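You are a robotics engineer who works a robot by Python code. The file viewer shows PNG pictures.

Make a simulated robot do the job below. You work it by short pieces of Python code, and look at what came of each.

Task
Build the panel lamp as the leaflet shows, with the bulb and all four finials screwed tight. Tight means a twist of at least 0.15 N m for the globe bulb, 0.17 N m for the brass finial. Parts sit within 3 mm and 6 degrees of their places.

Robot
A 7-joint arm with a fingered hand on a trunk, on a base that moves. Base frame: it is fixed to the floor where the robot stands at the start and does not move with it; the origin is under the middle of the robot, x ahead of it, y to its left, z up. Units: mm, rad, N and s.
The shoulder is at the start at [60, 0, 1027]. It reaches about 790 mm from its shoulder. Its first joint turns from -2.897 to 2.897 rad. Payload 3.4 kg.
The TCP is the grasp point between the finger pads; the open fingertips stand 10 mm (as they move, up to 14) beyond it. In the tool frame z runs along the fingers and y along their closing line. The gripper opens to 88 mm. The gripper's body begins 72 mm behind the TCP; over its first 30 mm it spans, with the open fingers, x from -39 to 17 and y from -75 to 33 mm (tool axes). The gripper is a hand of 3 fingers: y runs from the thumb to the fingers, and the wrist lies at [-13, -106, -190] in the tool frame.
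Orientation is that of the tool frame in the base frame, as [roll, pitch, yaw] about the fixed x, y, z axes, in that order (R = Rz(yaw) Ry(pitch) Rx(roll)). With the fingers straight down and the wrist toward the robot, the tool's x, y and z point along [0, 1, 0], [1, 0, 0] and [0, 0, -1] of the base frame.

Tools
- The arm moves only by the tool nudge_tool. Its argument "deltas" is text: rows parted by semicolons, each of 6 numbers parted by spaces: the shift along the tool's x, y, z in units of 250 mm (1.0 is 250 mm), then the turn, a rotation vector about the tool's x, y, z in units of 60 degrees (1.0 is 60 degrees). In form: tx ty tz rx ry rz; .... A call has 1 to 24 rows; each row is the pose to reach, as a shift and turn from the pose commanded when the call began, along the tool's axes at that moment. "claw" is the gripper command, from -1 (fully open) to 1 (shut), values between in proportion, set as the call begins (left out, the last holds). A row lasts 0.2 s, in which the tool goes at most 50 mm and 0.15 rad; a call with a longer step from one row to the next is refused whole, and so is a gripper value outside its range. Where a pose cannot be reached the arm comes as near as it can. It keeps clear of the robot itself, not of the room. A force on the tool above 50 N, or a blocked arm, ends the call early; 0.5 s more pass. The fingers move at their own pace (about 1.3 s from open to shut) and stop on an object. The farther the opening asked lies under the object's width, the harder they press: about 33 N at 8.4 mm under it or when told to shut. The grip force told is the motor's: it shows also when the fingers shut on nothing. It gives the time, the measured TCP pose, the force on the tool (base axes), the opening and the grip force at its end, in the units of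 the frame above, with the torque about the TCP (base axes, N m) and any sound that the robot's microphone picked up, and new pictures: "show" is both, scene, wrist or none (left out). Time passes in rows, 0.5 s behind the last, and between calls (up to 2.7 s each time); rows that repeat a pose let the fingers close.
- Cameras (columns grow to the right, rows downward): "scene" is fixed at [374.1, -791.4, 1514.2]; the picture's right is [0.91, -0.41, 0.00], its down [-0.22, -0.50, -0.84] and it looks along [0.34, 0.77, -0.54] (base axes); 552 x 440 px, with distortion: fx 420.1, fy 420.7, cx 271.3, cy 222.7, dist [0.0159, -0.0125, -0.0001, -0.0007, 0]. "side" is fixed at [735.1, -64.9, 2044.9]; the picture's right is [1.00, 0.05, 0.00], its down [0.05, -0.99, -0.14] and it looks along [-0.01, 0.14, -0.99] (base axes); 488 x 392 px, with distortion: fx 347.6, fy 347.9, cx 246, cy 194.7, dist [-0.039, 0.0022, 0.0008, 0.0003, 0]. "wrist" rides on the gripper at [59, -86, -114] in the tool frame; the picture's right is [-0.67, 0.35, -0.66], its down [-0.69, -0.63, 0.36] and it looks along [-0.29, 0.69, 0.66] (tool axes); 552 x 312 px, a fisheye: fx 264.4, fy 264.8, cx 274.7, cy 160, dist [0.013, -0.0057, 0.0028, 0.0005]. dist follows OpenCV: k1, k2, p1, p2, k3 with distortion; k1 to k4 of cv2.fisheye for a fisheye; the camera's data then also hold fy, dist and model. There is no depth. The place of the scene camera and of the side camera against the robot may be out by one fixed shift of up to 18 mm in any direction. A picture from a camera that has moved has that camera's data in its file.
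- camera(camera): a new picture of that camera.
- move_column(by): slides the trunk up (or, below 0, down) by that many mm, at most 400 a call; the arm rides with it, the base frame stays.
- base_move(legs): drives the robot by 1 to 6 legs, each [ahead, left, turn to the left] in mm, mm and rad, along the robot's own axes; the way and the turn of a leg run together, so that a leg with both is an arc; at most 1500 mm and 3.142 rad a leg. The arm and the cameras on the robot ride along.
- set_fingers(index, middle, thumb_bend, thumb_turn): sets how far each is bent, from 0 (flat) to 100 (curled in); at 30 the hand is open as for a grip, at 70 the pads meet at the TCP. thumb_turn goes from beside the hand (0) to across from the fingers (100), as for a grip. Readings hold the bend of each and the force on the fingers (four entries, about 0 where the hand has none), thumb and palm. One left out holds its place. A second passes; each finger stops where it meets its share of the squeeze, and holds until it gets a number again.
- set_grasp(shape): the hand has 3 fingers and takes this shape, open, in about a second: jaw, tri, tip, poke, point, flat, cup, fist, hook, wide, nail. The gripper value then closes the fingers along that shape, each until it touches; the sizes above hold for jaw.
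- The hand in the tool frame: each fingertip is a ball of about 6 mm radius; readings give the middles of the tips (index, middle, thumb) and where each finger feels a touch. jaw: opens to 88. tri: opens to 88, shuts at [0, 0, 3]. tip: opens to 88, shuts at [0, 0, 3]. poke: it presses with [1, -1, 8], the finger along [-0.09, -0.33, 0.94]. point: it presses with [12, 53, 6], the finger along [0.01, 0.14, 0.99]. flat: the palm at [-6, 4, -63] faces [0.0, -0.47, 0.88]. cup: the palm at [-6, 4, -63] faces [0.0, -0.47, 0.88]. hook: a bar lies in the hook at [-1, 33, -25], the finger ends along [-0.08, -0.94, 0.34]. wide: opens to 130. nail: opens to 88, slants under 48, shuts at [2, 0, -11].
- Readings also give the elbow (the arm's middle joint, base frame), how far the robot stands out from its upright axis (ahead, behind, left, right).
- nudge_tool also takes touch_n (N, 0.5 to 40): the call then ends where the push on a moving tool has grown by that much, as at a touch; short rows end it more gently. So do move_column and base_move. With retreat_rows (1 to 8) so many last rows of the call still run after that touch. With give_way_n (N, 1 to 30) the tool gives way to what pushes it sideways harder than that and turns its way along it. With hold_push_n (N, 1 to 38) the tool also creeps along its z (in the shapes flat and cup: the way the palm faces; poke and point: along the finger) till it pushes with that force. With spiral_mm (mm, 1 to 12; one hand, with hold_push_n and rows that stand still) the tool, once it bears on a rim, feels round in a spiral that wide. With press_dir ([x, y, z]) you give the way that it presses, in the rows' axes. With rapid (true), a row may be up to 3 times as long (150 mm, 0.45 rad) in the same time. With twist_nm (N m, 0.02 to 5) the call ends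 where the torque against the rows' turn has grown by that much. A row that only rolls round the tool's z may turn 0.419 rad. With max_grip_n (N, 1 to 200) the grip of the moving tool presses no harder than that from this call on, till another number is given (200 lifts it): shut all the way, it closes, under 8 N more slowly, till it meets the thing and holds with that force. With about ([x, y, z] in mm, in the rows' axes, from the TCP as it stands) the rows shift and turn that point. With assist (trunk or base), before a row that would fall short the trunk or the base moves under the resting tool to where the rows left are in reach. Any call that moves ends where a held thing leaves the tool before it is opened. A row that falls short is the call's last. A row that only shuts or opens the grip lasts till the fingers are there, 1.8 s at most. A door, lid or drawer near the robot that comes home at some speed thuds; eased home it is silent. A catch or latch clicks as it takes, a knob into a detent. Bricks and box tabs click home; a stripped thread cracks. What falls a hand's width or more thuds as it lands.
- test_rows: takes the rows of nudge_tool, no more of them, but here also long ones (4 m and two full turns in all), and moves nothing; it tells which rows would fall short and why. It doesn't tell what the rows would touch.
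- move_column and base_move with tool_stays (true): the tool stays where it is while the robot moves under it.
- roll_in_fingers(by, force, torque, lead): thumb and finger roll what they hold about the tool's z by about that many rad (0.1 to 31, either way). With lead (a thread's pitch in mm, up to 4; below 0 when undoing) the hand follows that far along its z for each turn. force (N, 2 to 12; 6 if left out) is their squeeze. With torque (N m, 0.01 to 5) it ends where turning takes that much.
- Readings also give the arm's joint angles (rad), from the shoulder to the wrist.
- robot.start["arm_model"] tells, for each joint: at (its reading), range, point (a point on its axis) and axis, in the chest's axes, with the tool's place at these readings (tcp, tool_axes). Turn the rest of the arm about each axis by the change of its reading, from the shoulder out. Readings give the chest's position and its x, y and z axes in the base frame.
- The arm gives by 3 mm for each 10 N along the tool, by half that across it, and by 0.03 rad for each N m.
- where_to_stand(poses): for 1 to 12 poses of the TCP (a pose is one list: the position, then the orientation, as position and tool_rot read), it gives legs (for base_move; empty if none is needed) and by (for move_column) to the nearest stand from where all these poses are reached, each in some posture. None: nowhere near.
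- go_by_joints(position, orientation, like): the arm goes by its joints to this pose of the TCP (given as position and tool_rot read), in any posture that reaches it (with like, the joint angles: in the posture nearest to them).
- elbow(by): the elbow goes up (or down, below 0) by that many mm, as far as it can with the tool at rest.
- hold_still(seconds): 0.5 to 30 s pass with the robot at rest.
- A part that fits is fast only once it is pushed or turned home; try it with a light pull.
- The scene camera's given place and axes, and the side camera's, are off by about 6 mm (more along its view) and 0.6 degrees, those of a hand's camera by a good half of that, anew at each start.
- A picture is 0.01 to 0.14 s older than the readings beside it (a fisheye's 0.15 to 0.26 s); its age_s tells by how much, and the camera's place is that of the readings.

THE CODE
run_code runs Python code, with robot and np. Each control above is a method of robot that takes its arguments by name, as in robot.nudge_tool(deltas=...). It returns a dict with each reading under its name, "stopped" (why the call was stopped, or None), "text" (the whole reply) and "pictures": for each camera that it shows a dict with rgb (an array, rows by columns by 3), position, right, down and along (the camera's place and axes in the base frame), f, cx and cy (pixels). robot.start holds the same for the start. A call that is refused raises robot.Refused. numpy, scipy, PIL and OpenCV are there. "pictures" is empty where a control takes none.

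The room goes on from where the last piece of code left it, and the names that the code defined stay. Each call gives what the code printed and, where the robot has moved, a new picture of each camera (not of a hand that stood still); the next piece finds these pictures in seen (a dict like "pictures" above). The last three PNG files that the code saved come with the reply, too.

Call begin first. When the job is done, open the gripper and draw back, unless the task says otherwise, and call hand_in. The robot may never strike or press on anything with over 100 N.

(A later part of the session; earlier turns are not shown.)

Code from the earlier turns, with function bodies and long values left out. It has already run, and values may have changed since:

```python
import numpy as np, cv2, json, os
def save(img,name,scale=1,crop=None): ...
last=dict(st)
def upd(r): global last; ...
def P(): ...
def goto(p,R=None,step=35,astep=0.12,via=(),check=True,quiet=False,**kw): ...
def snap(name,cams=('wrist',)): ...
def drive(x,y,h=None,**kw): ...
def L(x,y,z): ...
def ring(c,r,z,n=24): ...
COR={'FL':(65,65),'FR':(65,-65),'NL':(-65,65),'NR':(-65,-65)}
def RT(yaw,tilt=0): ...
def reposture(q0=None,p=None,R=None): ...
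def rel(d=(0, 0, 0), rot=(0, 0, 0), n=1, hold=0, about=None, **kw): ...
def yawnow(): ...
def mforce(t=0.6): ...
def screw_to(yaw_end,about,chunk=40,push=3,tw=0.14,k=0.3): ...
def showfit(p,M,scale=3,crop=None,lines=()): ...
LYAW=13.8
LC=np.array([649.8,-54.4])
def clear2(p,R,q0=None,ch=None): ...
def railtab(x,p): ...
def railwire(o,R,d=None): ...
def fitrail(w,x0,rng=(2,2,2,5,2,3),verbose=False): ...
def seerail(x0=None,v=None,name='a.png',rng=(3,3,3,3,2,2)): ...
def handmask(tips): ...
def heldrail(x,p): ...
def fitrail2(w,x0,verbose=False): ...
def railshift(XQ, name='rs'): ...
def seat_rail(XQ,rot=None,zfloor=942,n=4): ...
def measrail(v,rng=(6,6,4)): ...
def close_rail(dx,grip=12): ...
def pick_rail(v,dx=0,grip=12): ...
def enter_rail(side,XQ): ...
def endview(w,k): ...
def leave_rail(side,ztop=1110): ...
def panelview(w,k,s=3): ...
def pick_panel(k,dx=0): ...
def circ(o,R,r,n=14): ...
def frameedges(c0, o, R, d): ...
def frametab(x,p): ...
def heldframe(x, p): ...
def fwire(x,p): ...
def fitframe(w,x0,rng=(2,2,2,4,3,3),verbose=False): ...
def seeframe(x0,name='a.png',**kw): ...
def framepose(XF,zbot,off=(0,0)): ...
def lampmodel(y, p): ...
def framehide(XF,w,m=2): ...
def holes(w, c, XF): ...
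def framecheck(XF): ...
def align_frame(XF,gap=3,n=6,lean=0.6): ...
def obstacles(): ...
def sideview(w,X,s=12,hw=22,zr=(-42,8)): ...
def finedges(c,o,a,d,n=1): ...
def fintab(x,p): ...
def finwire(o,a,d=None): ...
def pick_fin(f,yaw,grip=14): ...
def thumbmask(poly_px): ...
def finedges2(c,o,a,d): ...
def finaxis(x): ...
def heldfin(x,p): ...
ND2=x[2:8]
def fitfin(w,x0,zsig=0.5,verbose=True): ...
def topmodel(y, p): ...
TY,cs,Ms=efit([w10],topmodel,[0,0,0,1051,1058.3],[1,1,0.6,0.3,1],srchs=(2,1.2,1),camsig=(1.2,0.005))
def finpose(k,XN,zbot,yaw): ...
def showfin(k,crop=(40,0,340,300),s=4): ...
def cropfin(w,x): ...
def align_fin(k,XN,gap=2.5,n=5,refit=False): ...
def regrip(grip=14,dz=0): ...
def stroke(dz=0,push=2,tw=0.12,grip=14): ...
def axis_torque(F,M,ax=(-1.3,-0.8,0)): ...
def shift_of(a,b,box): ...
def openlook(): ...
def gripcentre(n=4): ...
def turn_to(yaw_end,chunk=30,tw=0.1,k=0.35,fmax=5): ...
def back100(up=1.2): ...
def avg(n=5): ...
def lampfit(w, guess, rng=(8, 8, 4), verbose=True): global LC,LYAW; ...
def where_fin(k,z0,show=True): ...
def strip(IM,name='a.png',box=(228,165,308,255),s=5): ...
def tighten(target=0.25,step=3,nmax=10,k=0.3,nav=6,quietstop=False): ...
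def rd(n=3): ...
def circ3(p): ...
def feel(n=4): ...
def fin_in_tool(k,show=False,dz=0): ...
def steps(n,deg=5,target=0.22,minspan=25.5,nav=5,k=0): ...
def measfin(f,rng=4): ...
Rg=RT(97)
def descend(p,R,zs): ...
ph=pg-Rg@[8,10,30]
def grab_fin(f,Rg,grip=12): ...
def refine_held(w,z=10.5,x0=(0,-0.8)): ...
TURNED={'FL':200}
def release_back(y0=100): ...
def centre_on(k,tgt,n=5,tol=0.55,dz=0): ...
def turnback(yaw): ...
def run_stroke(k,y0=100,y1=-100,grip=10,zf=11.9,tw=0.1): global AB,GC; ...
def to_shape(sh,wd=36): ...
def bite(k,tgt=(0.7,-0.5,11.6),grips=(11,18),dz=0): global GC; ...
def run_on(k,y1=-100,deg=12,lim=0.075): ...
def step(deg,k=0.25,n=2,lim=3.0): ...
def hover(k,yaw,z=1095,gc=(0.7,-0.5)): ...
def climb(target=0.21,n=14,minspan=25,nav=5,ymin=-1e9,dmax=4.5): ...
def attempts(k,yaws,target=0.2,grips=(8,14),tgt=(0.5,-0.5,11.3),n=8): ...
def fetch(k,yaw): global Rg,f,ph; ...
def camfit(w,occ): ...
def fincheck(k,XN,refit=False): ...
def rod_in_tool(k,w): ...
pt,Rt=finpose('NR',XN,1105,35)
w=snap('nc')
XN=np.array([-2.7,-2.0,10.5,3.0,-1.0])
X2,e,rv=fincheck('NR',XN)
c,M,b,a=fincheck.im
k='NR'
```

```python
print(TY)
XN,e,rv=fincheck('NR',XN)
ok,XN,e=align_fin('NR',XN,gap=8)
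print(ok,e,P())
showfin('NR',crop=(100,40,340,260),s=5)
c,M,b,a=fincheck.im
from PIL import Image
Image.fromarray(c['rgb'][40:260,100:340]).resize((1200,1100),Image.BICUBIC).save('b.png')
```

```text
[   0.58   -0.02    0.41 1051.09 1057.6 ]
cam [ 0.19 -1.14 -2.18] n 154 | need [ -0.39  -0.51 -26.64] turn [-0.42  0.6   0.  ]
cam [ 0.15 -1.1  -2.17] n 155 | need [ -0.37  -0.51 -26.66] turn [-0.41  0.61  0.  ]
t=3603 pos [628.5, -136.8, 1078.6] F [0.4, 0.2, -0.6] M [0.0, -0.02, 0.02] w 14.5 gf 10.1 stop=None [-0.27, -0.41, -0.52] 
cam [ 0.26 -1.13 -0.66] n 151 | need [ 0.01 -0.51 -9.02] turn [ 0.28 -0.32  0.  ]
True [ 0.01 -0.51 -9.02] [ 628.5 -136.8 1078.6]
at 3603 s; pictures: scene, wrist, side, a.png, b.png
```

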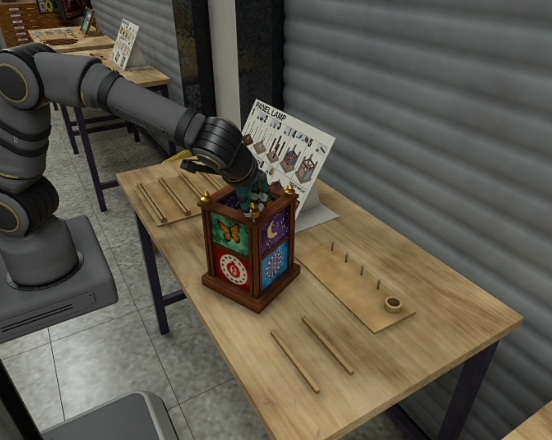

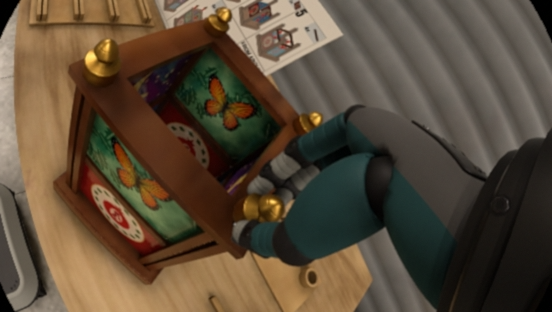

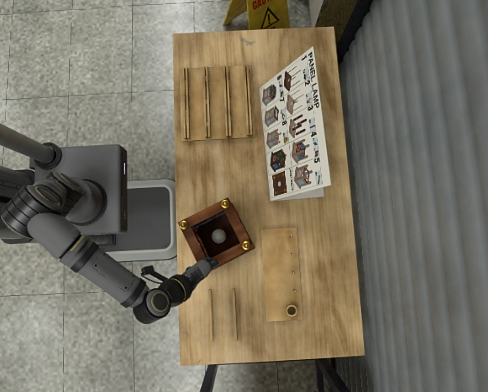

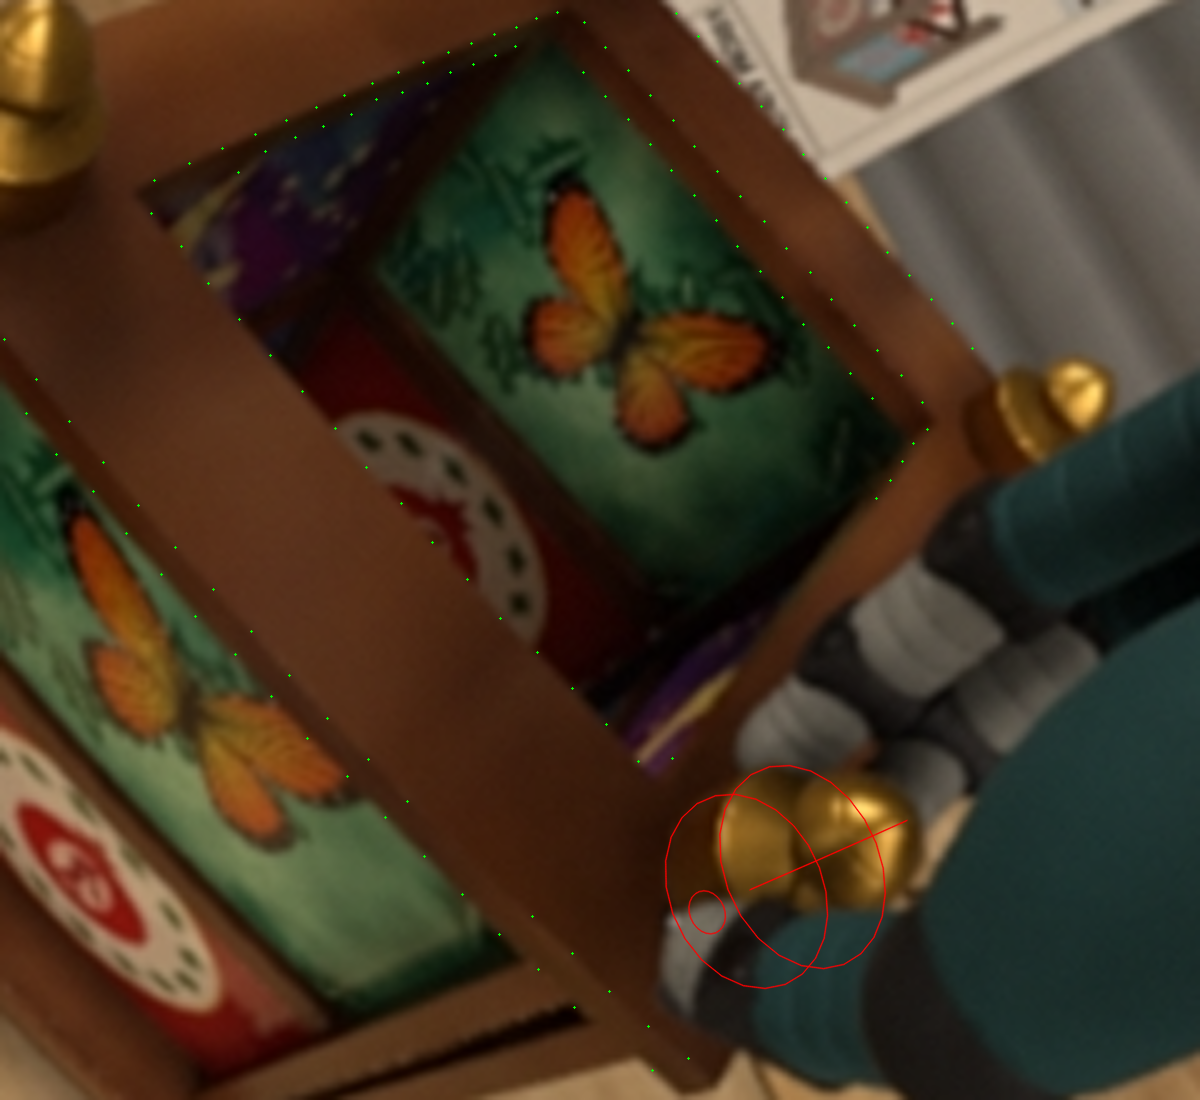

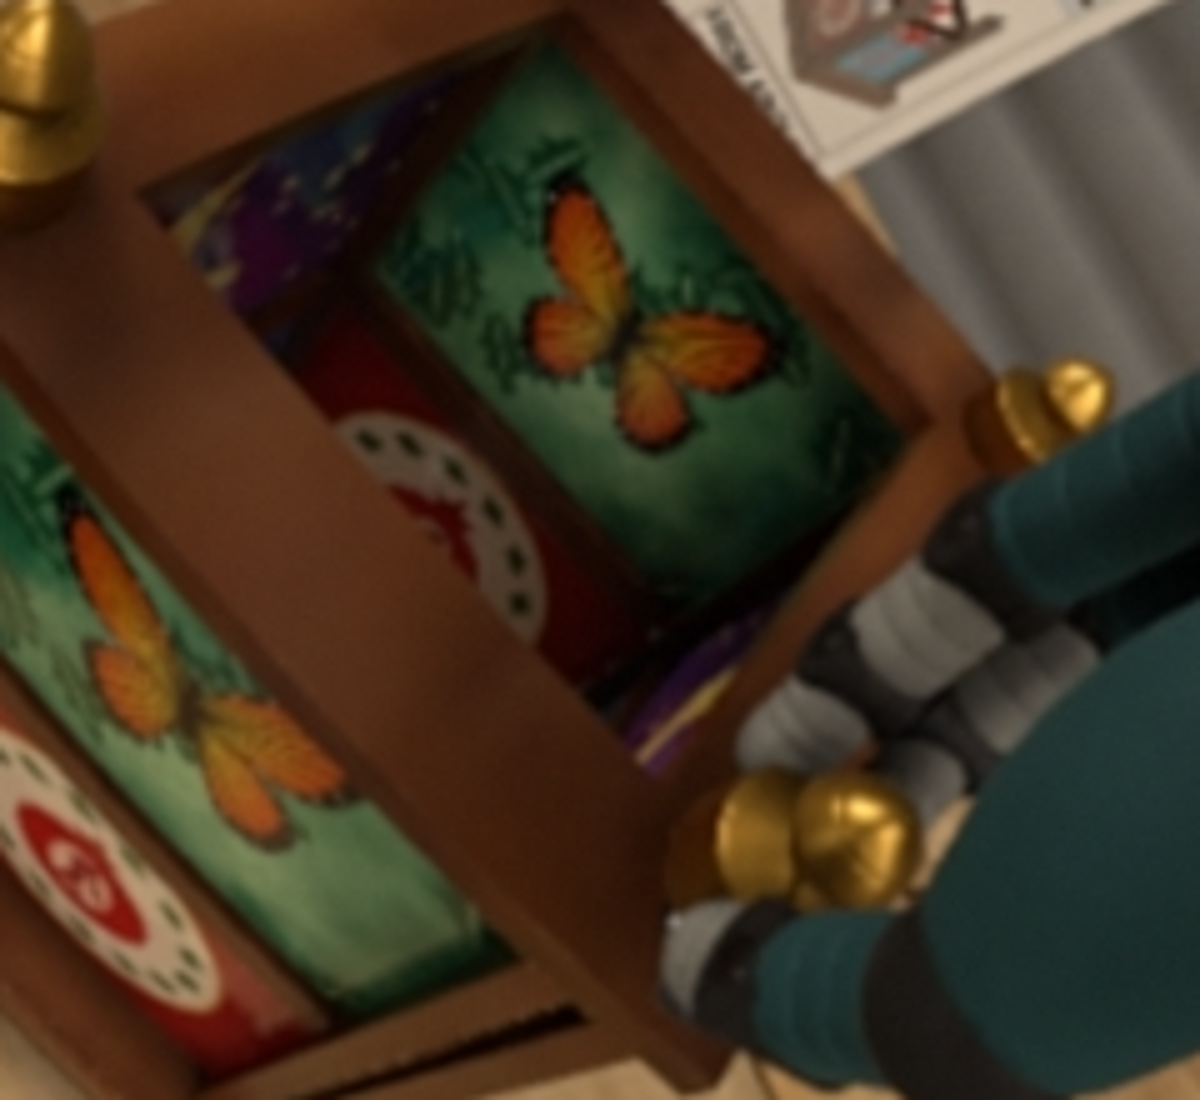

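```python
rel([0.3,-0.9,-5.5],n=4,hold=2,touch_n=2)
XN,e,rv=fincheck('NR',XN)
r=rel([0,0,e[2]-5.5],n=10,touch_n=1.5)
XN,e,rv=fincheck('NR',XN)
print(mforce())
```

```text
t=3605 pos [629.3, -138.0, 1072.2] F [-0.1, 0.0, -0.7] M [0.0, -0.01, 0.01] w 14.5 gf 10.1 stop=None [-0.2, 0.1, -0.37] 
cam [-0.71 -0.71 -0.79] n 146 | need [-0.41  0.19 -3.26] turn [ 0.27 -0.33  0.  ]
t=3606 pos [628.0, -137.0, 1068.3] F [0.8, 0.1, -1.4] M [-0.02, -0.01, -0.04] w 14.5 gf 9.5 stop=stopped in row 6: the force on the tool changed by as much as was asked; the commanded pose now lies on the row's line, as far along as the tool got  ["stopped in row 6: the force on the tool changed by as much as was asked; the commanded pose now lies on the row's line, as far along as the tool got"]
cam [-0.51 -1.55 -1.53] n 146 | need [0.08 1.08 1.55] turn [ 0.31 -0.37  0.  ]
[ 0.52 -0.25 -1.74]
at 3607 s; pictures: scene, wrist, side
```

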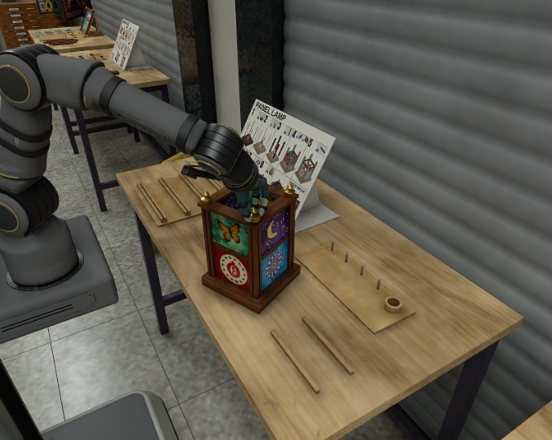

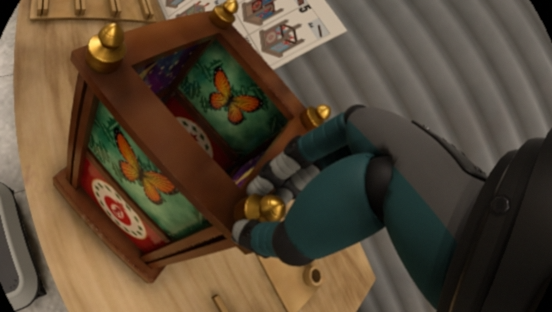

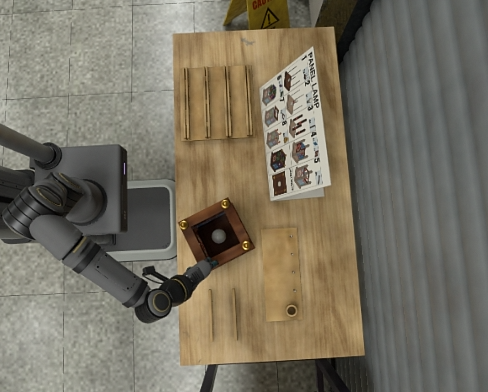

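```python
r=rel([0,0,-4.5],n=8,touch_n=2)
XN,e,rv=fincheck('NR',XN)
print(mforce(), last['fingertips'])
```

```text
t=3608 pos [627.8, -137.0, 1067.9] F [1.2, -0.5, 1.4] M [0.02, -0.01, 0.02] w 14.6 gf 10.5 stop=stopped in row 4: the force on the tool changed by as much as was asked; the commanded pose now lies on the row's line, as far along as the tool got  ["stopped in row 4: the force on the tool changed by as much as was asked; the commanded pose now lies on the row's line, as far along as the tool got"]
cam [-0.5  -1.34 -1.74] n 146 | need [0.25 0.95 2.12] turn [ 0.27 -0.26  0.  ]
[ 1.45 -0.07  1.15] [[7.3, 12.1, 4.1], [-9.7, 13.7, 2.7], [1.2, -15.9, 2.7]]
at 3609 s; pictures: scene, wrist, side
```

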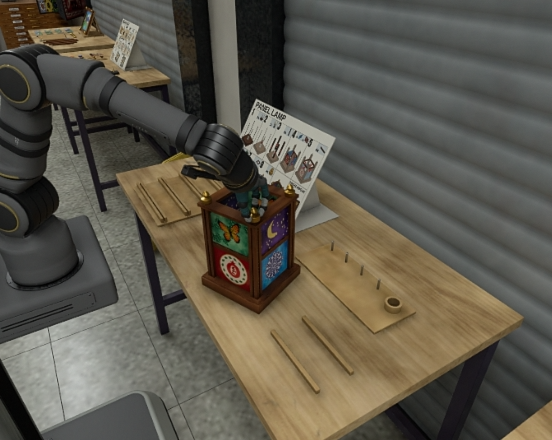

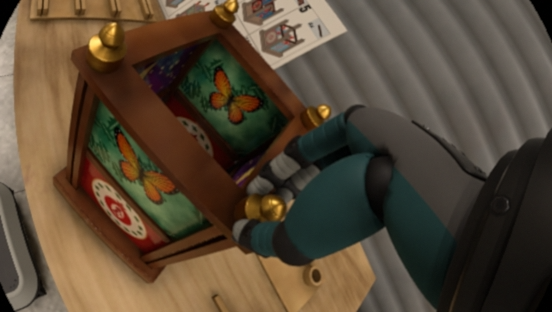

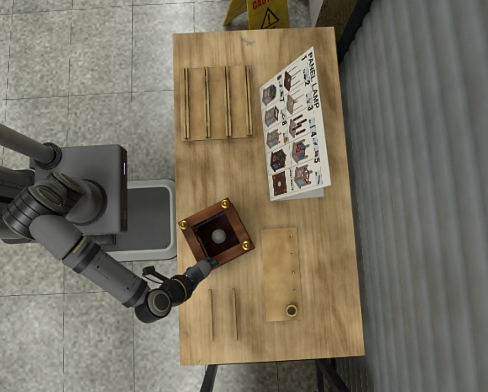

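```python
AB=[XN[0],XN[1],8]
st=screw_to(-135,AB,chunk=33.4,push=2,tw=0.12,k=0.25)
print(st,yawnow())
if not st:
    r=rel([0,0,2.2],n=3,hold=4)
    print(last['fingertips'])
```

```text
t=3611 pos [629.1, -137.5, 1066.8] F [-0.9, 1.3, 0.7] M [0.03, 0.03, 0.01] w 14.9 gf 9.8 stop=None [-0.65, 1.15, 1.27] 
   yaw 1.9 [5.4, 4.0, 0.1, 0.1, 9.3, 0.1] [0.597, 0.099, -0.08, 1.943, 0.71, 0.625, -1.082]
t=3613 pos [630.9, -138.0, 1067.0] F [0.3, 1.4, 1.2] M [0.0, 0.0, 0.01] w 15.0 gf 10.4 stop=None [-0.33, -0.03, 1.57] 
   yaw -31.8 [5.3, 4.3, 0.0, 0.0, 9.6, 0.1] [0.396, 0.021, -0.089, 2.035, -0.264, 0.408, 0.389]
t=3615 pos [632.0, -139.2, 1066.9] F [3.3, 2.0, 2.0] M [0.03, -0.03, 0.0] w 15.7 gf 9.7 stop=None [2.33, 1.26, 2.33] 
   yaw -65.3 [7.4, 4.2, 0.0, 0.1, 9.4, 0.1] [0.251, 0.126, -0.066, 1.909, -0.768, 0.801, 1.4]
t=3617 pos [631.3, -141.4, 1067.5] F [1.9, -1.0, 2.7] M [-0.02, 0.03, 0.02] w 15.7 gf 10.1 stop=None [2.66, -0.07, 1.64] 
   yaw -98.6 [6.5, 4.9, 0.0, 0.0, 9.3, 0.1] [0.166, 0.342, -0.094, 1.628, -0.707, 1.248, 1.838]
t=3619 pos [631.2, -143.0, 1066.7] F [0.8, -2.0, 1.4] M [0.0, -0.03, -0.01] w 14.7 gf 10.2 stop=None [0.15, -0.83, 1.61] 
   yaw -132.1 [5.7, 4.9, 0.1, 0.1, 8.7, 0.1] [0.162, 0.607, -0.162, 1.241, -0.506, 1.662, 2.154]
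False -132.11239794211554
t=3621 pos [630.7, -143.5, 1066.8] F [-0.3, -0.2, -5.3] M [0.03, 0.0, 0.05] w 13.9 gf 10.0 stop=None [-0.13, -1.03, -3.58] 
[[4.6, 10.9, 4.0], [-8.8, 12.7, 3.4], [-0.3, -15.4, 1.9]]
at 3621 s; pictures: scene, wrist, side
```

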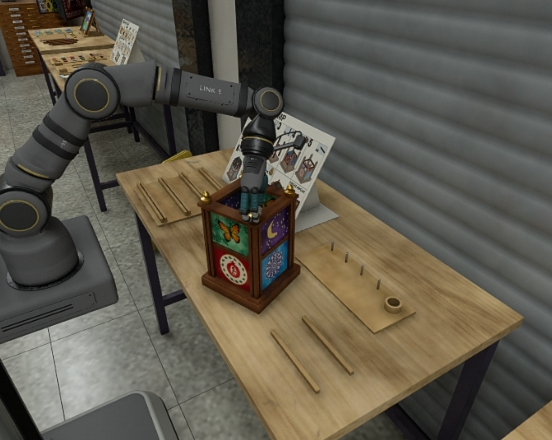

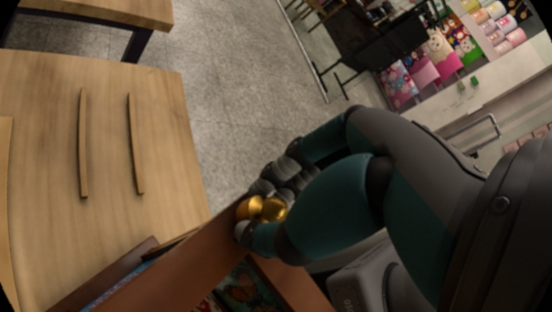

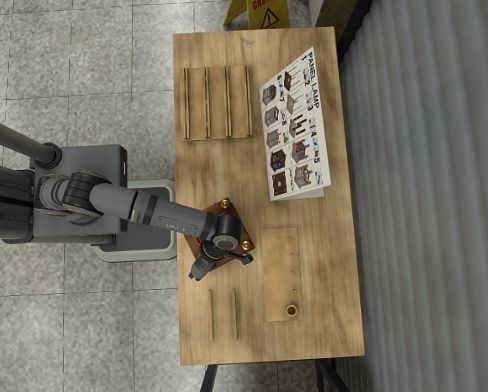

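```python
rel([0,0,-1.2],n=2,hold=1)
TURNED['NR']=167
release_back(35)
st,s=run_stroke('NR',y1=-135,zf=12.0)
print(st)
```

```text
t=3621 pos [630.7, -143.5, 1066.4] F [-0.9, -0.1, -1.4] M [0.0, 0.03, 0.01] w 13.9 gf 9.7 stop=None  
cam [ 0.3 -0.7 -1.1] n 133 rod in tool [ 5.9 -1.3 11.8] axis [-0.03 -0.05 -1.  ] | finial [ 4.1 -0.8] n 35
cam [-0.5 -1.8 -0.3] n 136 rod in tool [ 1.1 -0.9  8.4] axis [-0.  0. -1.] | finial [-0.5 -0.5] n 20
yaw 35 tq -0.028 span 28.6 gf 6 f [4.6 2.1 6.9] F [ 0.1 -1.  -0.1] Mxy [ 0.   -0.01] T [[5.2, 13.8, 3.2], [-9.4, 10.5, 3.2], [0.4, -16.4, 2.3]] C [[4.9, 9.5, 2.6], [-6.1, 7.9, 3.1], [0.2, -11.9, 3.1]]
  2:F[-1.  -0.7  0. ] Mz0.03 sp28  -32:F[-3.2 -1.5 -0.3] Mz0.06 sp28  -65:F[-2.8 -0.2 -0.3] Mz0.02 sp28  -98:F[-2.5  0.1  0.2] Mz0.06 sp28  -132:F[-2.2  2.3  0.2] Mz0.02 sp28  -135:F[-0.1  2.   0. ] Mz0.01 sp28
yaw -135 tq 0.021 span 26.8 gf 10 f [6.5 1.4 9.6] F [-0.   2.3  0.2] Mxy [-0.02 -0.01] T [[5.1, 12.7, 3.1], [-8.7, 9.9, 3.0], [-0.6, -15.5, 2.4]] C [[5.2, 10.1, 2.9], [-6.2, 6.7, 3.3], [-0.1, -12.2, 1.8]]
turned 337
False
at 3651 s; pictures: scene, wrist, side
```

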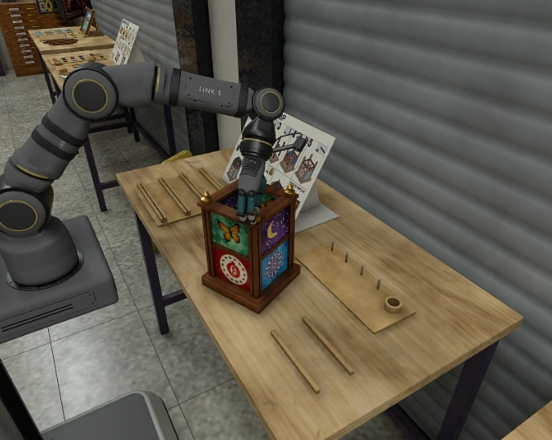

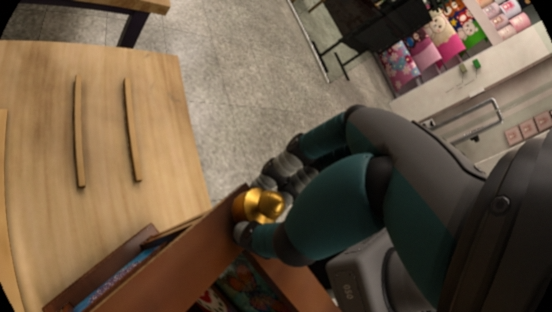

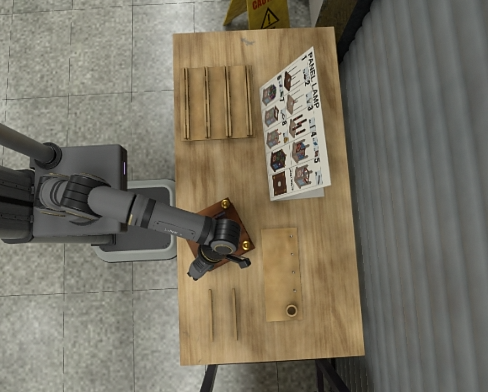

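```python
for i in range(3):
    release_back(35)
    st,s=run_stroke('NR',y1=-135,zf=12.0)
    if st: break
print(st,TURNED)
```

```text
cam [-0.4 -0.1 -0.3] n 136 rod in tool [-0.3  0.8  9.9] axis [ 0.    0.01 -1.  ] | finial [-2.   1.3] n 21
cam [-0.7  0.1 -1.5] n 139 rod in tool [ 1.2 -1.3  8.5] axis [ 0.    0.01 -1.  ] | finial [-0.1 -0.9] n 22
yaw 35 tq 0.013 span 28.8 gf 7 f [5.7 2.6 6.3] F [1.3 0.1 0.1] Mxy [-0.  0.] T [[5.8, 11.8, 4.0], [-8.6, 11.5, 3.5], [-0.6, -17.1, 2.3]] C [[4.0, 9.1, 4.0], [-7.3, 6.8, 2.8], [1.1, -12.9, 3.1]]
  2:F[-0.8 -0.2 -0.3] Mz0.02 sp29  -32:F[-2.  -0.3  0. ] Mz-0.01 sp28  -65:F[-2.8  0.3  0.1] Mz0.03 sp28  -99:F[-3.   1.4  0.2] Mz0.07 sp28  -132:F[-2.2  2.6  0. ] Mz0.06 sp29  -135:F[-0.5  2.1 -0.3] Mz0.02 sp29
yaw -135 tq 0.029 span 28.8 gf 10 f [ 7.4  1.1 10.7] F [0.4 2.5 0. ] Mxy [-0.01 -0.01] T [[5.2, 11.3, 3.3], [-9.5, 10.0, 2.8], [-0.3, -18.1, 2.7]] C [[4.2, 8.0, 2.8], [-7.1, 6.2, 3.2], [1.2, -13.5, 2.0]]
turned 507
cam [ 0.  -0.9 -1.1] n 137 rod in tool [-0.4 -0.1 10.6] axis [-0.  0. -1.] | finial [-1.9  0.3] n 21
cam [-0.9 -0.5 -1.5] n 138 rod in tool [-0.2 -1.2  9. ] axis [-0.  0. -1.] | finial [-1.6 -0.8] n 18
yaw 35 tq 0.006 span 29.6 gf 10 f [7.7 3.5 9.5] F [-0.5  1.9  0.3] Mxy [-0.01  0.02] T [[5.2, 12.4, 4.0], [-9.8, 12.4, 2.5], [0.2, -17.2, 2.6]] C [[3.0, 9.0, 3.6], [-8.1, 8.3, 2.8], [-1.0, -13.1, 2.9]]
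  2:F[0.2 3.1 0.3] Mz0.03 sp29  -32:F[-0.2  1.6 -0. ] Mz0.01 sp29  -65:F[-0.8  0.7 -0.1] Mz0.00 sp29  -98:F[ 0.  -0.3 -0.2] Mz0.03 sp28  -132:F[ 0.2  0.7 -0.9] Mz0.03 sp28  -135:F[ 0.4  0.7 -0.1] Mz-0.02 sp28
yaw -135 tq 0.018 span 27.5 gf 10 f [5.5 4.3 9.4] F [0.1 0.2 0.1] Mxy [-0.01 -0.  ] T [[5.8, 11.3, 3.8], [-9.8, 12.4, 2.5], [1.2, -15.6, 2.7]] C [[4.6, 8.1, 3.7], [-8.0, 8.1, 3.2], [-0.2, -11.9, 2.7]]
turned 677
cam [-1.  -0.2 -0.7] n 144 rod in tool [-1.  -1.4 10.8] axis [ 0.    0.01 -1.  ] | finial [-2.5 -0.8] n 22
cam [-0.6 -1.1 -1.7] n 141 rod in tool [ 0.7 -1.4  9.5] axis [ 0.    0.01 -1.  ] | finial [-0.6 -0.8] n 21
yaw 35 tq -0.028 span 28.6 gf 7 f [4.6 3.5 7.5] F [ 0.7 -0.6  0.3] Mxy [ 0.01 -0.02] T [[4.8, 14.2, 2.7], [-9.7, 10.1, 4.6], [-0.1, -16.4, 1.7]] C [[3.8, 10.4, 3.4], [-6.3, 7.9, 3.9], [-0.2, -11.8, 1.8]]
  1:F[ 0.8 -1.5  0. ] Mz0.01 sp28  -32:F[-2.1 -0.7  0.2] Mz0.02 sp29  -65:F[-2.5  0.6  0. ] Mz0.05 sp29  -99:F[-2.5  1.   0.1] Mz0.02 sp29  -132:F[-1.6  2.1 -0. ] Mz-0.01 sp29
yaw -132 tq 0.045 span 29.2 gf 10 f [5.9 3.7 9.4] F [-1.7  2.   0.2] Mxy [-0.04 -0.  ] T [[4.5, 15.0, 2.8], [-10.1, 10.3, 3.3], [0.1, -16.6, 1.9]] C [[5.1, 10.1, 3.4], [-7.2, 6.8, 3.4], [1.3, -12.3, 1.8]]
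turned 843
False {'FL': np.float64(1469.2453289923399), 'NL': np.float64(1519.023165626282), 'NR': np.float64(843.4912687109629)}
at 3739 s; pictures: scene, wrist, side
```

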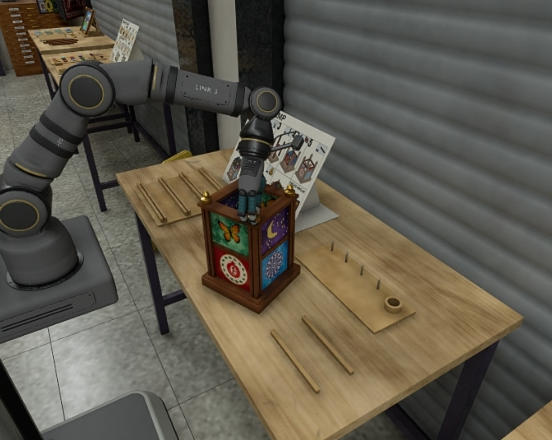

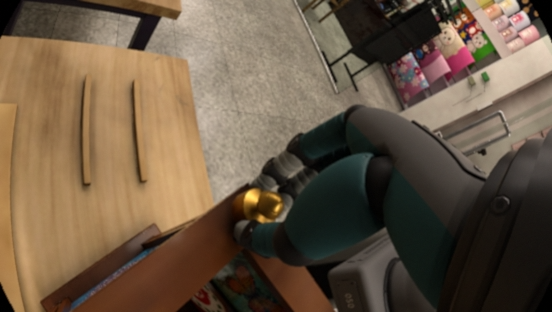

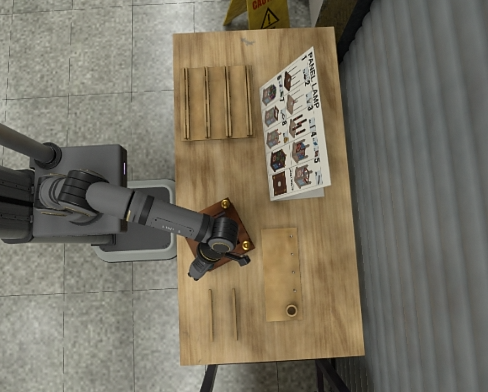

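```python
for i in range(3):
    release_back(35)
    st,s=run_stroke('NR',y1=-135,zf=12.0)
    if st: break
print(st,TURNED)
```

```text
cam [-0.5 -0.8 -0.8] n 141 rod in tool [ 0.4 -0.1 10.8] axis [ 0.    0.01 -1.  ] | finial [-1.   0.4] n 21
cam [-1.1 -0.6 -1.1] n 140 rod in tool [ 0.1 -0.7 10.4] axis [ 0.    0.01 -1.  ] | finial [-1.2 -0.3] n 19
yaw 35 tq 0.037 span 28.9 gf 8 f [6.8 2.3 8.3] F [-0.1  0.5  0.1] Mxy [-0.    0.02] T [[5.0, 12.8, 3.8], [-8.5, 11.8, 4.7], [-0.2, -16.6, 2.6]] C [[3.9, 9.8, 3.8], [-6.8, 8.1, 3.4], [1.3, -13.3, 2.8]]
  1:F[-0.7  0.6  0.2] Mz0.04 sp29  -32:F[-1.6  0.2  0.3] Mz0.03 sp29  -65:F[-1.2  0.1  0.3] Mz0.03 sp29  -99:F[-1.3  2.4  0.1] Mz0.01 sp29  -132:F[1.6 2.3 0.2] Mz0.03 sp29
yaw -132 tq 0.033 span 29.0 gf 10 f [ 7.4  2.2 11.4] F [ 1.5  2.2 -0.2] Mxy [-0.  0.] T [[6.4, 12.2, 3.7], [-9.2, 11.2, 2.7], [0.1, -17.3, 2.5]] C [[5.0, 9.1, 2.9], [-7.1, 7.1, 3.2], [0.9, -13.3, 3.1]]
turned 1011
cam [-0.1 -0.5 -1.2] n 141 rod in tool [-0.8 -0.2 12.1] axis [ 0.  0. -1.] | finial [-2.1  0.3] n 19
cam [ 0.  -1.5 -0.8] n 141 rod in tool [ 0.9 -0.7 11.4] axis [-0.  0. -1.] | finial [-0.9 -0. ] n 22
yaw 35 tq 0.017 span 30.0 gf 10 f [6.7 3.3 8.3] F [0.4 1.5 0.2] Mxy [-0.   -0.01] T [[5.0, 12.7, 3.8], [-9.1, 12.6, 2.9], [-0.1, -17.4, 2.3]] C [[2.8, 9.7, 2.9], [-8.0, 8.1, 2.9], [-1.3, -12.8, 2.1]]
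  2:F[-0.1  2.1  0.1] Mz0.02 sp29  -32:F[-0.9  0.3  0.3] Mz0.06 sp29  -65:F[-2.  -0.2  0.4] Mz0.05 sp29  -99:F[-0.  -0.2  0.1] Mz0.00 sp29  -132:F[-0.2 -0.   0.7] Mz0.06 sp29
yaw -132 tq 0.028 span 29.1 gf 10 f [6.4 3.7 9. ] F [ 0.1 -0.6  0.6] Mxy [-0.03 -0.02] T [[5.0, 12.2, 3.7], [-8.9, 12.2, 2.4], [0.4, -16.8, 2.2]] C [[3.0, 9.0, 4.1], [-7.8, 9.4, 3.2], [0.0, -12.9, 1.0]]
turned 1178
cam [-0.9 -0.8 -1.3] n 144 rod in tool [-0.8 -1.  12.2] axis [ 0.    0.01 -1.  ] | finial [-2.1 -0.5] n 20
cam [-0.5 -1.3 -1.6] n 142 rod in tool [ 0.3 -1.4 11. ] axis [ 0.    0.01 -1.  ] | finial [-1.1 -0.8] n 22
yaw 35 tq -0.031 span 28.8 gf 7 f [4.7 2.6 6.9] F [ 0.5 -0.3  0. ] Mxy [-0.03 -0.  ] T [[6.3, 13.1, 3.9], [-8.9, 10.9, 2.5], [0.3, -16.8, 3.4]] C [[4.9, 10.1, 3.8], [-6.3, 8.2, 3.4], [0.0, -13.4, 1.2]]
  2:F[-0.5  0.2 -0.2] Mz-0.02 sp29  -32:F[-1.4  0.   0.2] Mz0.07 sp29  -65:F[-2.5  0.7 -0.1] Mz-0.02 sp29  -98:F[-1.3  2.   0. ] Mz0.04 sp28  -132:F[0.1 0.4 0.1] Mz0.02 sp29
yaw -132 tq 0.013 span 28.9 gf 7 f [5.7 1.2 6.9] F [ 0.2 -0.2  0.1] Mxy [-0.02  0.  ] T [[6.1, 13.2, 4.1], [-9.6, 10.9, 4.2], [0.2, -16.8, 1.2]] C [[5.8, 9.5, 2.8], [-7.0, 7.0, 2.7], [0.0, -13.0, 0.7]]
turned 1344
False {'FL': np.float64(1469.2453289923399), 'NL': np.float64(1519.023165626282), 'NR': np.float64(1344.4855647733548)}
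at 3824 s; pictures: scene, wrist, side
```

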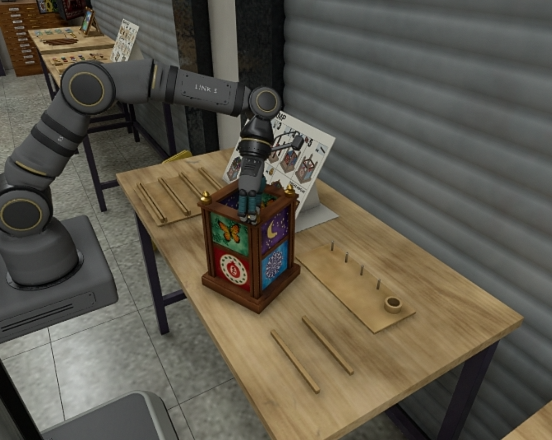

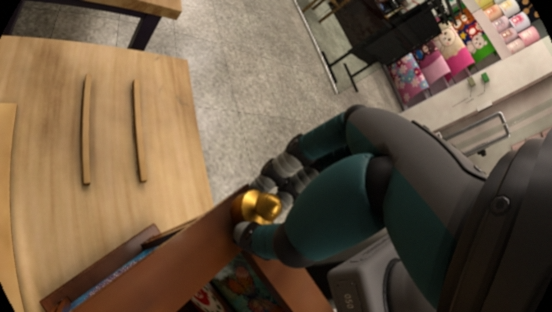

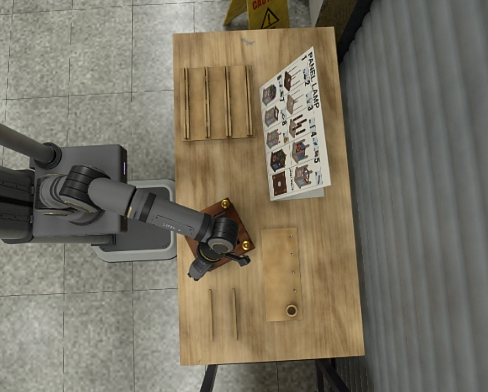

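```python
release_back(35)
to_shape('tri')
ok=bite('NR',tgt=(0.3,-0.5,11.5),grips=(8,12))
print(ok)
if ok:
    st,s=run_on('NR',-130,lim=0.085)
    print(st,TURNED)
```

```text
t=3833 pos [629.1, -140.2, 1078.0] F [0.2, -0.2, 0.5] M [0.0, 0.0, 0.02] w 34.6 gf 0.1 stop=None  
t=3838 pos [629.4, -140.3, 1068.8] F [0.8, -0.1, -0.3] M [-0.04, 0.04, 0.0] w 36.0 gf 0.0 stop=None  
cam [-0.7 -0.8 -1.2] n 145 rod in tool [ 0.3 -0.3 16.5] axis [ 0.01  0.01 -1.  ] | finial [-1.4  0.5] n 28
cam [-0.5  0.1 -1.2] n 138 rod in tool [ 1.4 -2.  10.8] axis [ 0.    0.01 -1.  ] | finial [-0.1 -1.3] n 25
cam [-1.  -1.1 -1.2] n 137 rod in tool [ 1.6 -0.9 11.6] axis [ 0.    0.01 -1.  ] | finial [ 0.1 -0.2] n 25
yaw 35 tq 0.007 span 30.7 gf 3 f [2.7 1.7 3.7] F [ 0.9 -0.1  0.3] Mxy [-0.01 -0.01] T [[8.0, 13.0, 3.1], [-6.9, 12.5, 2.9], [0.7, -17.9, 2.7]] C [[6.0, 8.8, 4.3], [-4.9, 8.0, 3.2], [1.9, -13.1, 3.1]]
centre [ 1.17 -1.67]
yaw 35 tq 0.023 span 29.3 gf 6 f [4.8 2.5 6.5] F [ 0.7 -0.1  0.2] Mxy [0.01 0.01] T [[7.1, 13.1, 4.0], [-7.8, 11.2, 4.2], [0.2, -17.2, 3.3]] C [[5.8, 9.2, 3.8], [-5.8, 7.8, 2.9], [1.0, -13.0, 2.9]]
yaw 35 tq 0.007 span 28.9 gf 8 f [5.6 3.9 8.5] F [1.2 0.1 0.1] Mxy [-0.02 -0.02] T [[7.7, 12.1, 3.8], [-7.2, 11.8, 3.2], [0.2, -16.9, 1.6]] C [[5.9, 9.0, 3.3], [-6.0, 7.9, 3.0], [1.0, -12.8, 2.0]]
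True
yaw 23 tq 0.022 span 30.0 gf 8 f [5.7 3.6 8.6] F [ 0.7 -0.5 -0.1] Mxy [0.01 0.02] T [[6.1, 12.8, 3.6], [-7.2, 11.8, 3.2], [0.8, -17.7, 1.7]] C [[6.3, 8.8, 2.9], [-6.0, 7.8, 3.2], [2.2, -13.1, 2.1]]
yaw 11 tq 0.017 span 28.3 gf 9 f [5.5 3.1 8.4] F [-0.6  0.5  0.1] Mxy [0.   0.01] T [[6.6, 12.0, 3.9], [-7.2, 11.8, 3.2], [0.5, -16.4, 1.8]] C [[5.6, 8.5, 2.8], [-6.0, 7.7, 2.9], [2.0, -13.2, 2.2]]
yaw -1 tq 0.017 span 28.3 gf 8 f [5.6 3.6 8.1] F [ 0.3 -0.3  0.1] Mxy [-0.03 -0.01] T [[6.6, 12.0, 3.9], [-7.2, 11.8, 3.2], [0.5, -16.4, 1.8]] C [[6.0, 8.9, 3.2], [-5.7, 7.9, 3.2], [0.9, -12.9, 2.1]]
yaw -13 tq 0.018 span 29.1 gf 8 f [5.  2.9 8.9] F [-1.4 -0.  -0.2] Mxy [-0.01 -0.02] T [[6.6, 12.0, 3.9], [-7.5, 11.1, 4.0], [0.1, -17.5, 3.1]] C [[6.2, 9.1, 3.0], [-5.0, 7.0, 2.9], [0.8, -14.2, 1.7]]
yaw -25 tq 0.001 span 27.8 gf 8 f [5.1 3.1 9.3] F [-1.7  0.4  0.3] Mxy [-0.02 -0.01] T [[6.6, 12.0, 3.9], [-6.9, 10.3, 3.3], [1.4, -16.6, 2.5]] C [[6.5, 9.0, 3.0], [-4.6, 6.8, 2.9], [2.1, -13.9, 2.0]]
yaw -37 tq 0.031 span 28.0 gf 9 f [5.  3.3 8.8] F [-1.2  0.2  0. ] Mxy [-0.   -0.01] T [[6.6, 12.0, 3.9], [-6.9, 10.3, 3.3], [0.1, -16.8, 3.9]] C [[6.3, 8.9, 3.9], [-4.7, 7.0, 2.8], [1.3, -14.1, 2.2]]
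yaw -49 tq 0.022 span 28.2 gf 12 f [ 5.9  4.  13. ] F [-3.   1.5  0. ] Mxy [-0.02 -0.04] T [[8.5, 11.9, 2.8], [-6.9, 10.3, 3.3], [0.1, -17.1, 1.5]] C [[7.1, 9.0, 3.1], [-5.6, 7.0, 3.2], [0.8, -12.9, 2.0]]
yaw -61 tq 0.032 span 28.4 gf 13 f [ 7.1  4.9 12.4] F [-2.5  0.5 -0.1] Mxy [-0.   -0.03] T [[7.1, 11.9, 3.3], [-7.0, 10.2, 3.2], [0.7, -17.3, 1.9]] C [[5.5, 9.0, 2.9], [-5.7, 6.6, 2.4], [1.4, -12.6, 1.8]]
yaw -73 tq 0.019 span 28.4 gf 12 f [ 6.5  3.6 12.2] F [-1.8  2.  -0.2] Mxy [-0.01 -0.02] T [[6.4, 11.9, 3.6], [-8.5, 10.9, 3.4], [-0.4, -17.0, 3.0]] C [[6.3, 8.6, 2.9], [-6.3, 6.9, 2.6], [0.9, -12.8, 2.4]]
yaw -85 tq 0.027 span 27.7 gf 9 f [6.1 3.  8.8] F [0.6 0.5 0.4] Mxy [-0.04  0.02] T [[7.5, 12.8, 3.3], [-8.5, 10.9, 3.4], [-0.5, -15.8, 3.0]] C [[6.2, 8.7, 4.0], [-5.8, 8.2, 2.5], [1.1, -13.0, 2.1]]
yaw -97 tq 0.024 span 27.0 gf 12 f [ 7.6  3.8 13.2] F [0.1 2.7 0. ] Mxy [-0.03 -0.01] T [[6.4, 11.3, 2.4], [-7.2, 11.1, 3.4], [0.4, -15.8, 1.7]] C [[6.1, 9.0, 2.8], [-5.9, 7.2, 2.9], [0.9, -13.0, 2.1]]
yaw -109 tq 0.085 span 27.2 gf 12 f [ 7.   4.  13.7] F [-1.1  2.7  0.1] Mxy [-0.03 -0.01] T [[7.9, 11.8, 3.7], [-7.2, 11.1, 3.4], [0.4, -15.8, 1.7]] C [[6.6, 8.9, 3.4], [-5.9, 7.2, 2.9], [1.4, -12.8, 2.1]]
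yaw -121 tq 0.087 span 27.2 gf 12 f [ 7.6  3.6 13.9] F [ 0.8  2.2 -0.3] Mxy [-0.03  0.  ] T [[7.8, 11.6, 4.6], [-7.2, 11.1, 3.4], [0.4, -15.8, 1.7]] C [[6.1, 9.1, 3.3], [-6.0, 7.2, 3.1], [1.2, -12.8, 2.2]]
stop None
True {'FL': np.float64(1469.2453289923399), 'NL': np.float64(1519.023165626282), 'NR': np.float64(1500.1581977104001)}
at 3890 s; pictures: scene, wrist, side
```

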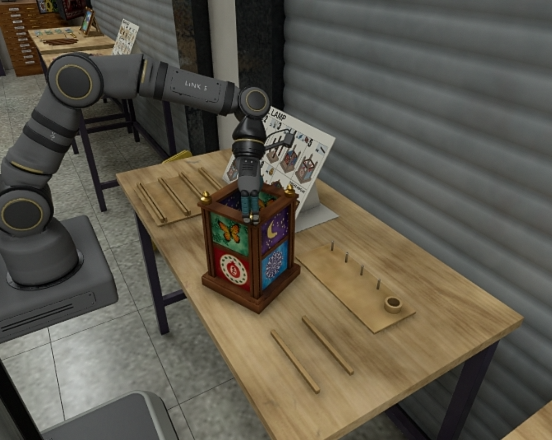

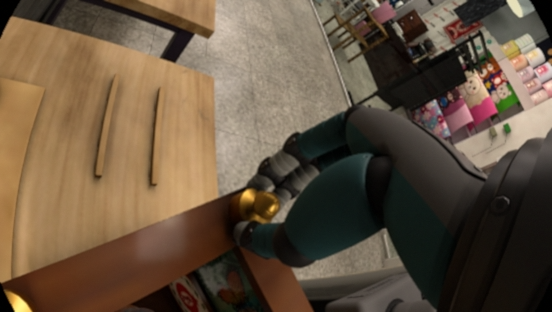

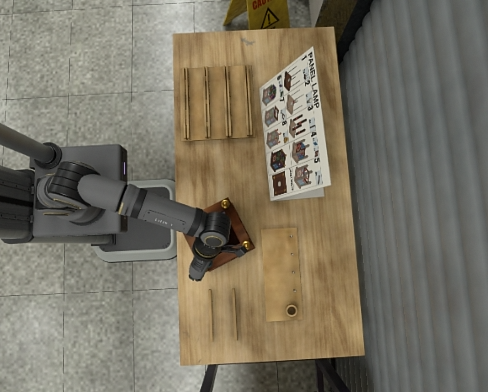

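```python
s,ok=attempts('NR',[45],target=0.2,grips=(8,15),tgt=(0.2,-0.5,11.2),n=9)
print(ok)
```

```text
cam [-0.1 -1.1 -1.6] n 136 rod in tool [-0.2 -0.3 12.1] axis [-0.    0.01 -1.  ] | finial [-1.4  0.1] n 24
cam [-0.3 -0.5 -1.4] n 141 rod in tool [ 1.3 -2.  10.8] axis [-0.    0.01 -1.  ] | finial [ 0.2 -1.6] n 25
cam [-0.9 -1.1 -1.7] n 138 rod in tool [ 1.4 -0.7 11.7] axis [-0.    0.01 -1.  ] | finial [ 0.2 -0.4] n 26
yaw 45 tq 0.016 span 31.5 gf 3 f [3.1 1.1 3.9] F [-1.6  0.7  0.3] Mxy [-0.    0.01] T [[6.6, 14.0, 3.8], [-7.4, 14.4, 3.3], [0.1, -17.3, 3.0]] C [[4.9, 10.8, 4.1], [-5.2, 9.6, 2.9], [-1.0, -11.7, 2.0]]
centre [ 0.14 -0.49]
yaw 45 tq 0.014 span 29.3 gf 8 f [5.  3.5 8.2] F [-2.1  0.2  0.1] Mxy [-0.03  0.01] T [[8.4, 13.2, 4.0], [-7.2, 13.3, 2.8], [0.0, -16.1, 3.3]] C [[4.8, 11.3, 4.0], [-4.6, 9.8, 3.1], [-1.2, -11.9, 1.7]]
yaw 45 tq -0.047 span 27.4 gf 15 f [ 7.8  6.9 15.6] F [-2.  -0.7  0.1] Mxy [-0.06 -0.  ] T [[8.4, 13.2, 4.0], [-6.5, 11.9, 3.3], [0.1, -14.9, 1.6]] C [[5.9, 9.6, 3.2], [-3.8, 10.4, 4.9], [-1.2, -12.1, 1.8]]
yaw 45 tq -0.060 span 26.9 gf 15 f [ 7.9  6.6 14.9] F [-1.5 -0.7  0. ] Mxy [-0.08 -0.01] T [[8.4, 13.2, 4.0], [-6.5, 11.9, 3.3], [0.8, -14.4, 3.4]] C [[5.9, 9.6, 3.1], [-3.6, 10.2, 5.0], [0.0, -11.7, 1.9]]
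yaw 41 tq 0.041 span 27.7 gf 15 f [ 9.3  6.3 15.3] F [-2.9  1.1  0.1] Mxy [-0.05  0.02] T [[7.8, 12.6, 3.4], [-7.0, 12.7, 3.3], [-0.2, -15.1, 2.5]] C [[5.9, 10.3, 3.4], [-3.9, 10.2, 4.9], [-0.3, -12.3, 1.9]]
yaw 36 tq 0.084 span 27.7 gf 15 f [11.1  5.8 15.1] F [-1.2  0.6 -0. ] Mxy [-0.06  0.02] T [[9.1, 12.1, 3.7], [-7.9, 12.1, 2.8], [-0.0, -15.6, 2.8]] C [[6.0, 10.0, 2.9], [-4.9, 8.7, 4.3], [-0.3, -12.2, 1.2]]
yaw 31 tq 0.096 span 27.5 gf 15 f [11.6  6.8 14.7] F [ 0.2  0.  -0.1] Mxy [-0.06  0.  ] T [[8.9, 12.2, 3.8], [-8.1, 12.0, 2.7], [-0.2, -15.4, 2.2]] C [[6.1, 10.5, 2.9], [-4.9, 9.0, 4.5], [-0.1, -12.2, 1.1]]
yaw 27 tq 0.070 span 28.8 gf 15 f [10.4  5.  15.3] F [ 0.8 -0.6 -0.1] Mxy [-0.05  0.02] T [[6.6, 12.9, 4.8], [-7.3, 11.9, 3.0], [-1.0, -16.4, 3.2]] C [[6.2, 10.3, 3.8], [-5.2, 8.7, 3.3], [-0.2, -11.8, 1.1]]
yaw 23 tq 0.115 span 27.3 gf 15 f [ 9.8  4.3 15.7] F [-0.1 -2.5 -0.1] Mxy [-0.05  0.02] T [[6.6, 12.9, 4.8], [-7.0, 11.0, 3.4], [-1.0, -15.4, 2.8]] C [[6.2, 9.8, 4.0], [-4.9, 8.3, 2.3], [-0.3, -11.8, 1.1]]
yaw 18 tq 0.104 span 28.2 gf 15 f [ 9.4  4.2 15.5] F [-0.3 -3.1 -0.1] Mxy [-0.03  0.  ] T [[6.6, 12.9, 4.8], [-7.0, 11.0, 3.4], [-1.1, -16.3, 2.9]] C [[5.8, 10.1, 4.2], [-4.9, 8.1, 1.9], [0.2, -11.9, 1.0]]
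yaw 14 tq 0.122 span 28.2 gf 15 f [ 9.4  4.1 15.5] F [-0.5 -3.3 -0.2] Mxy [-0.03  0.01] T [[6.6, 12.9, 4.8], [-7.0, 11.0, 3.4], [-1.1, -16.3, 2.9]] C [[6.2, 9.9, 4.2], [-5.1, 8.1, 1.9], [0.2, -12.1, 1.0]]
yaw 9 tq 0.122 span 26.6 gf 16 f [ 9.9  3.  16. ] F [-0.9 -4.1 -0. ] Mxy [-0.02  0.01] T [[8.5, 11.7, 4.1], [-7.3, 11.5, 2.8], [-1.0, -15.0, 3.3]] C [[8.0, 9.1, 3.0], [-6.1, 7.0, 2.0], [-0.2, -12.1, 1.1]]
yaw 5 tq 0.136 span 28.0 gf 15 f [10.5  3.6 16.2] F [-1.6 -3.2 -0.1] Mxy [-0.04 -0.01] T [[7.9, 12.8, 4.2], [-7.3, 11.5, 2.8], [-0.6, -15.8, 3.3]] C [[7.1, 9.8, 4.0], [-6.2, 7.6, 1.9], [0.8, -12.0, 1.2]]
best 0.136
False
at 3946 s; pictures: scene, wrist, side
```

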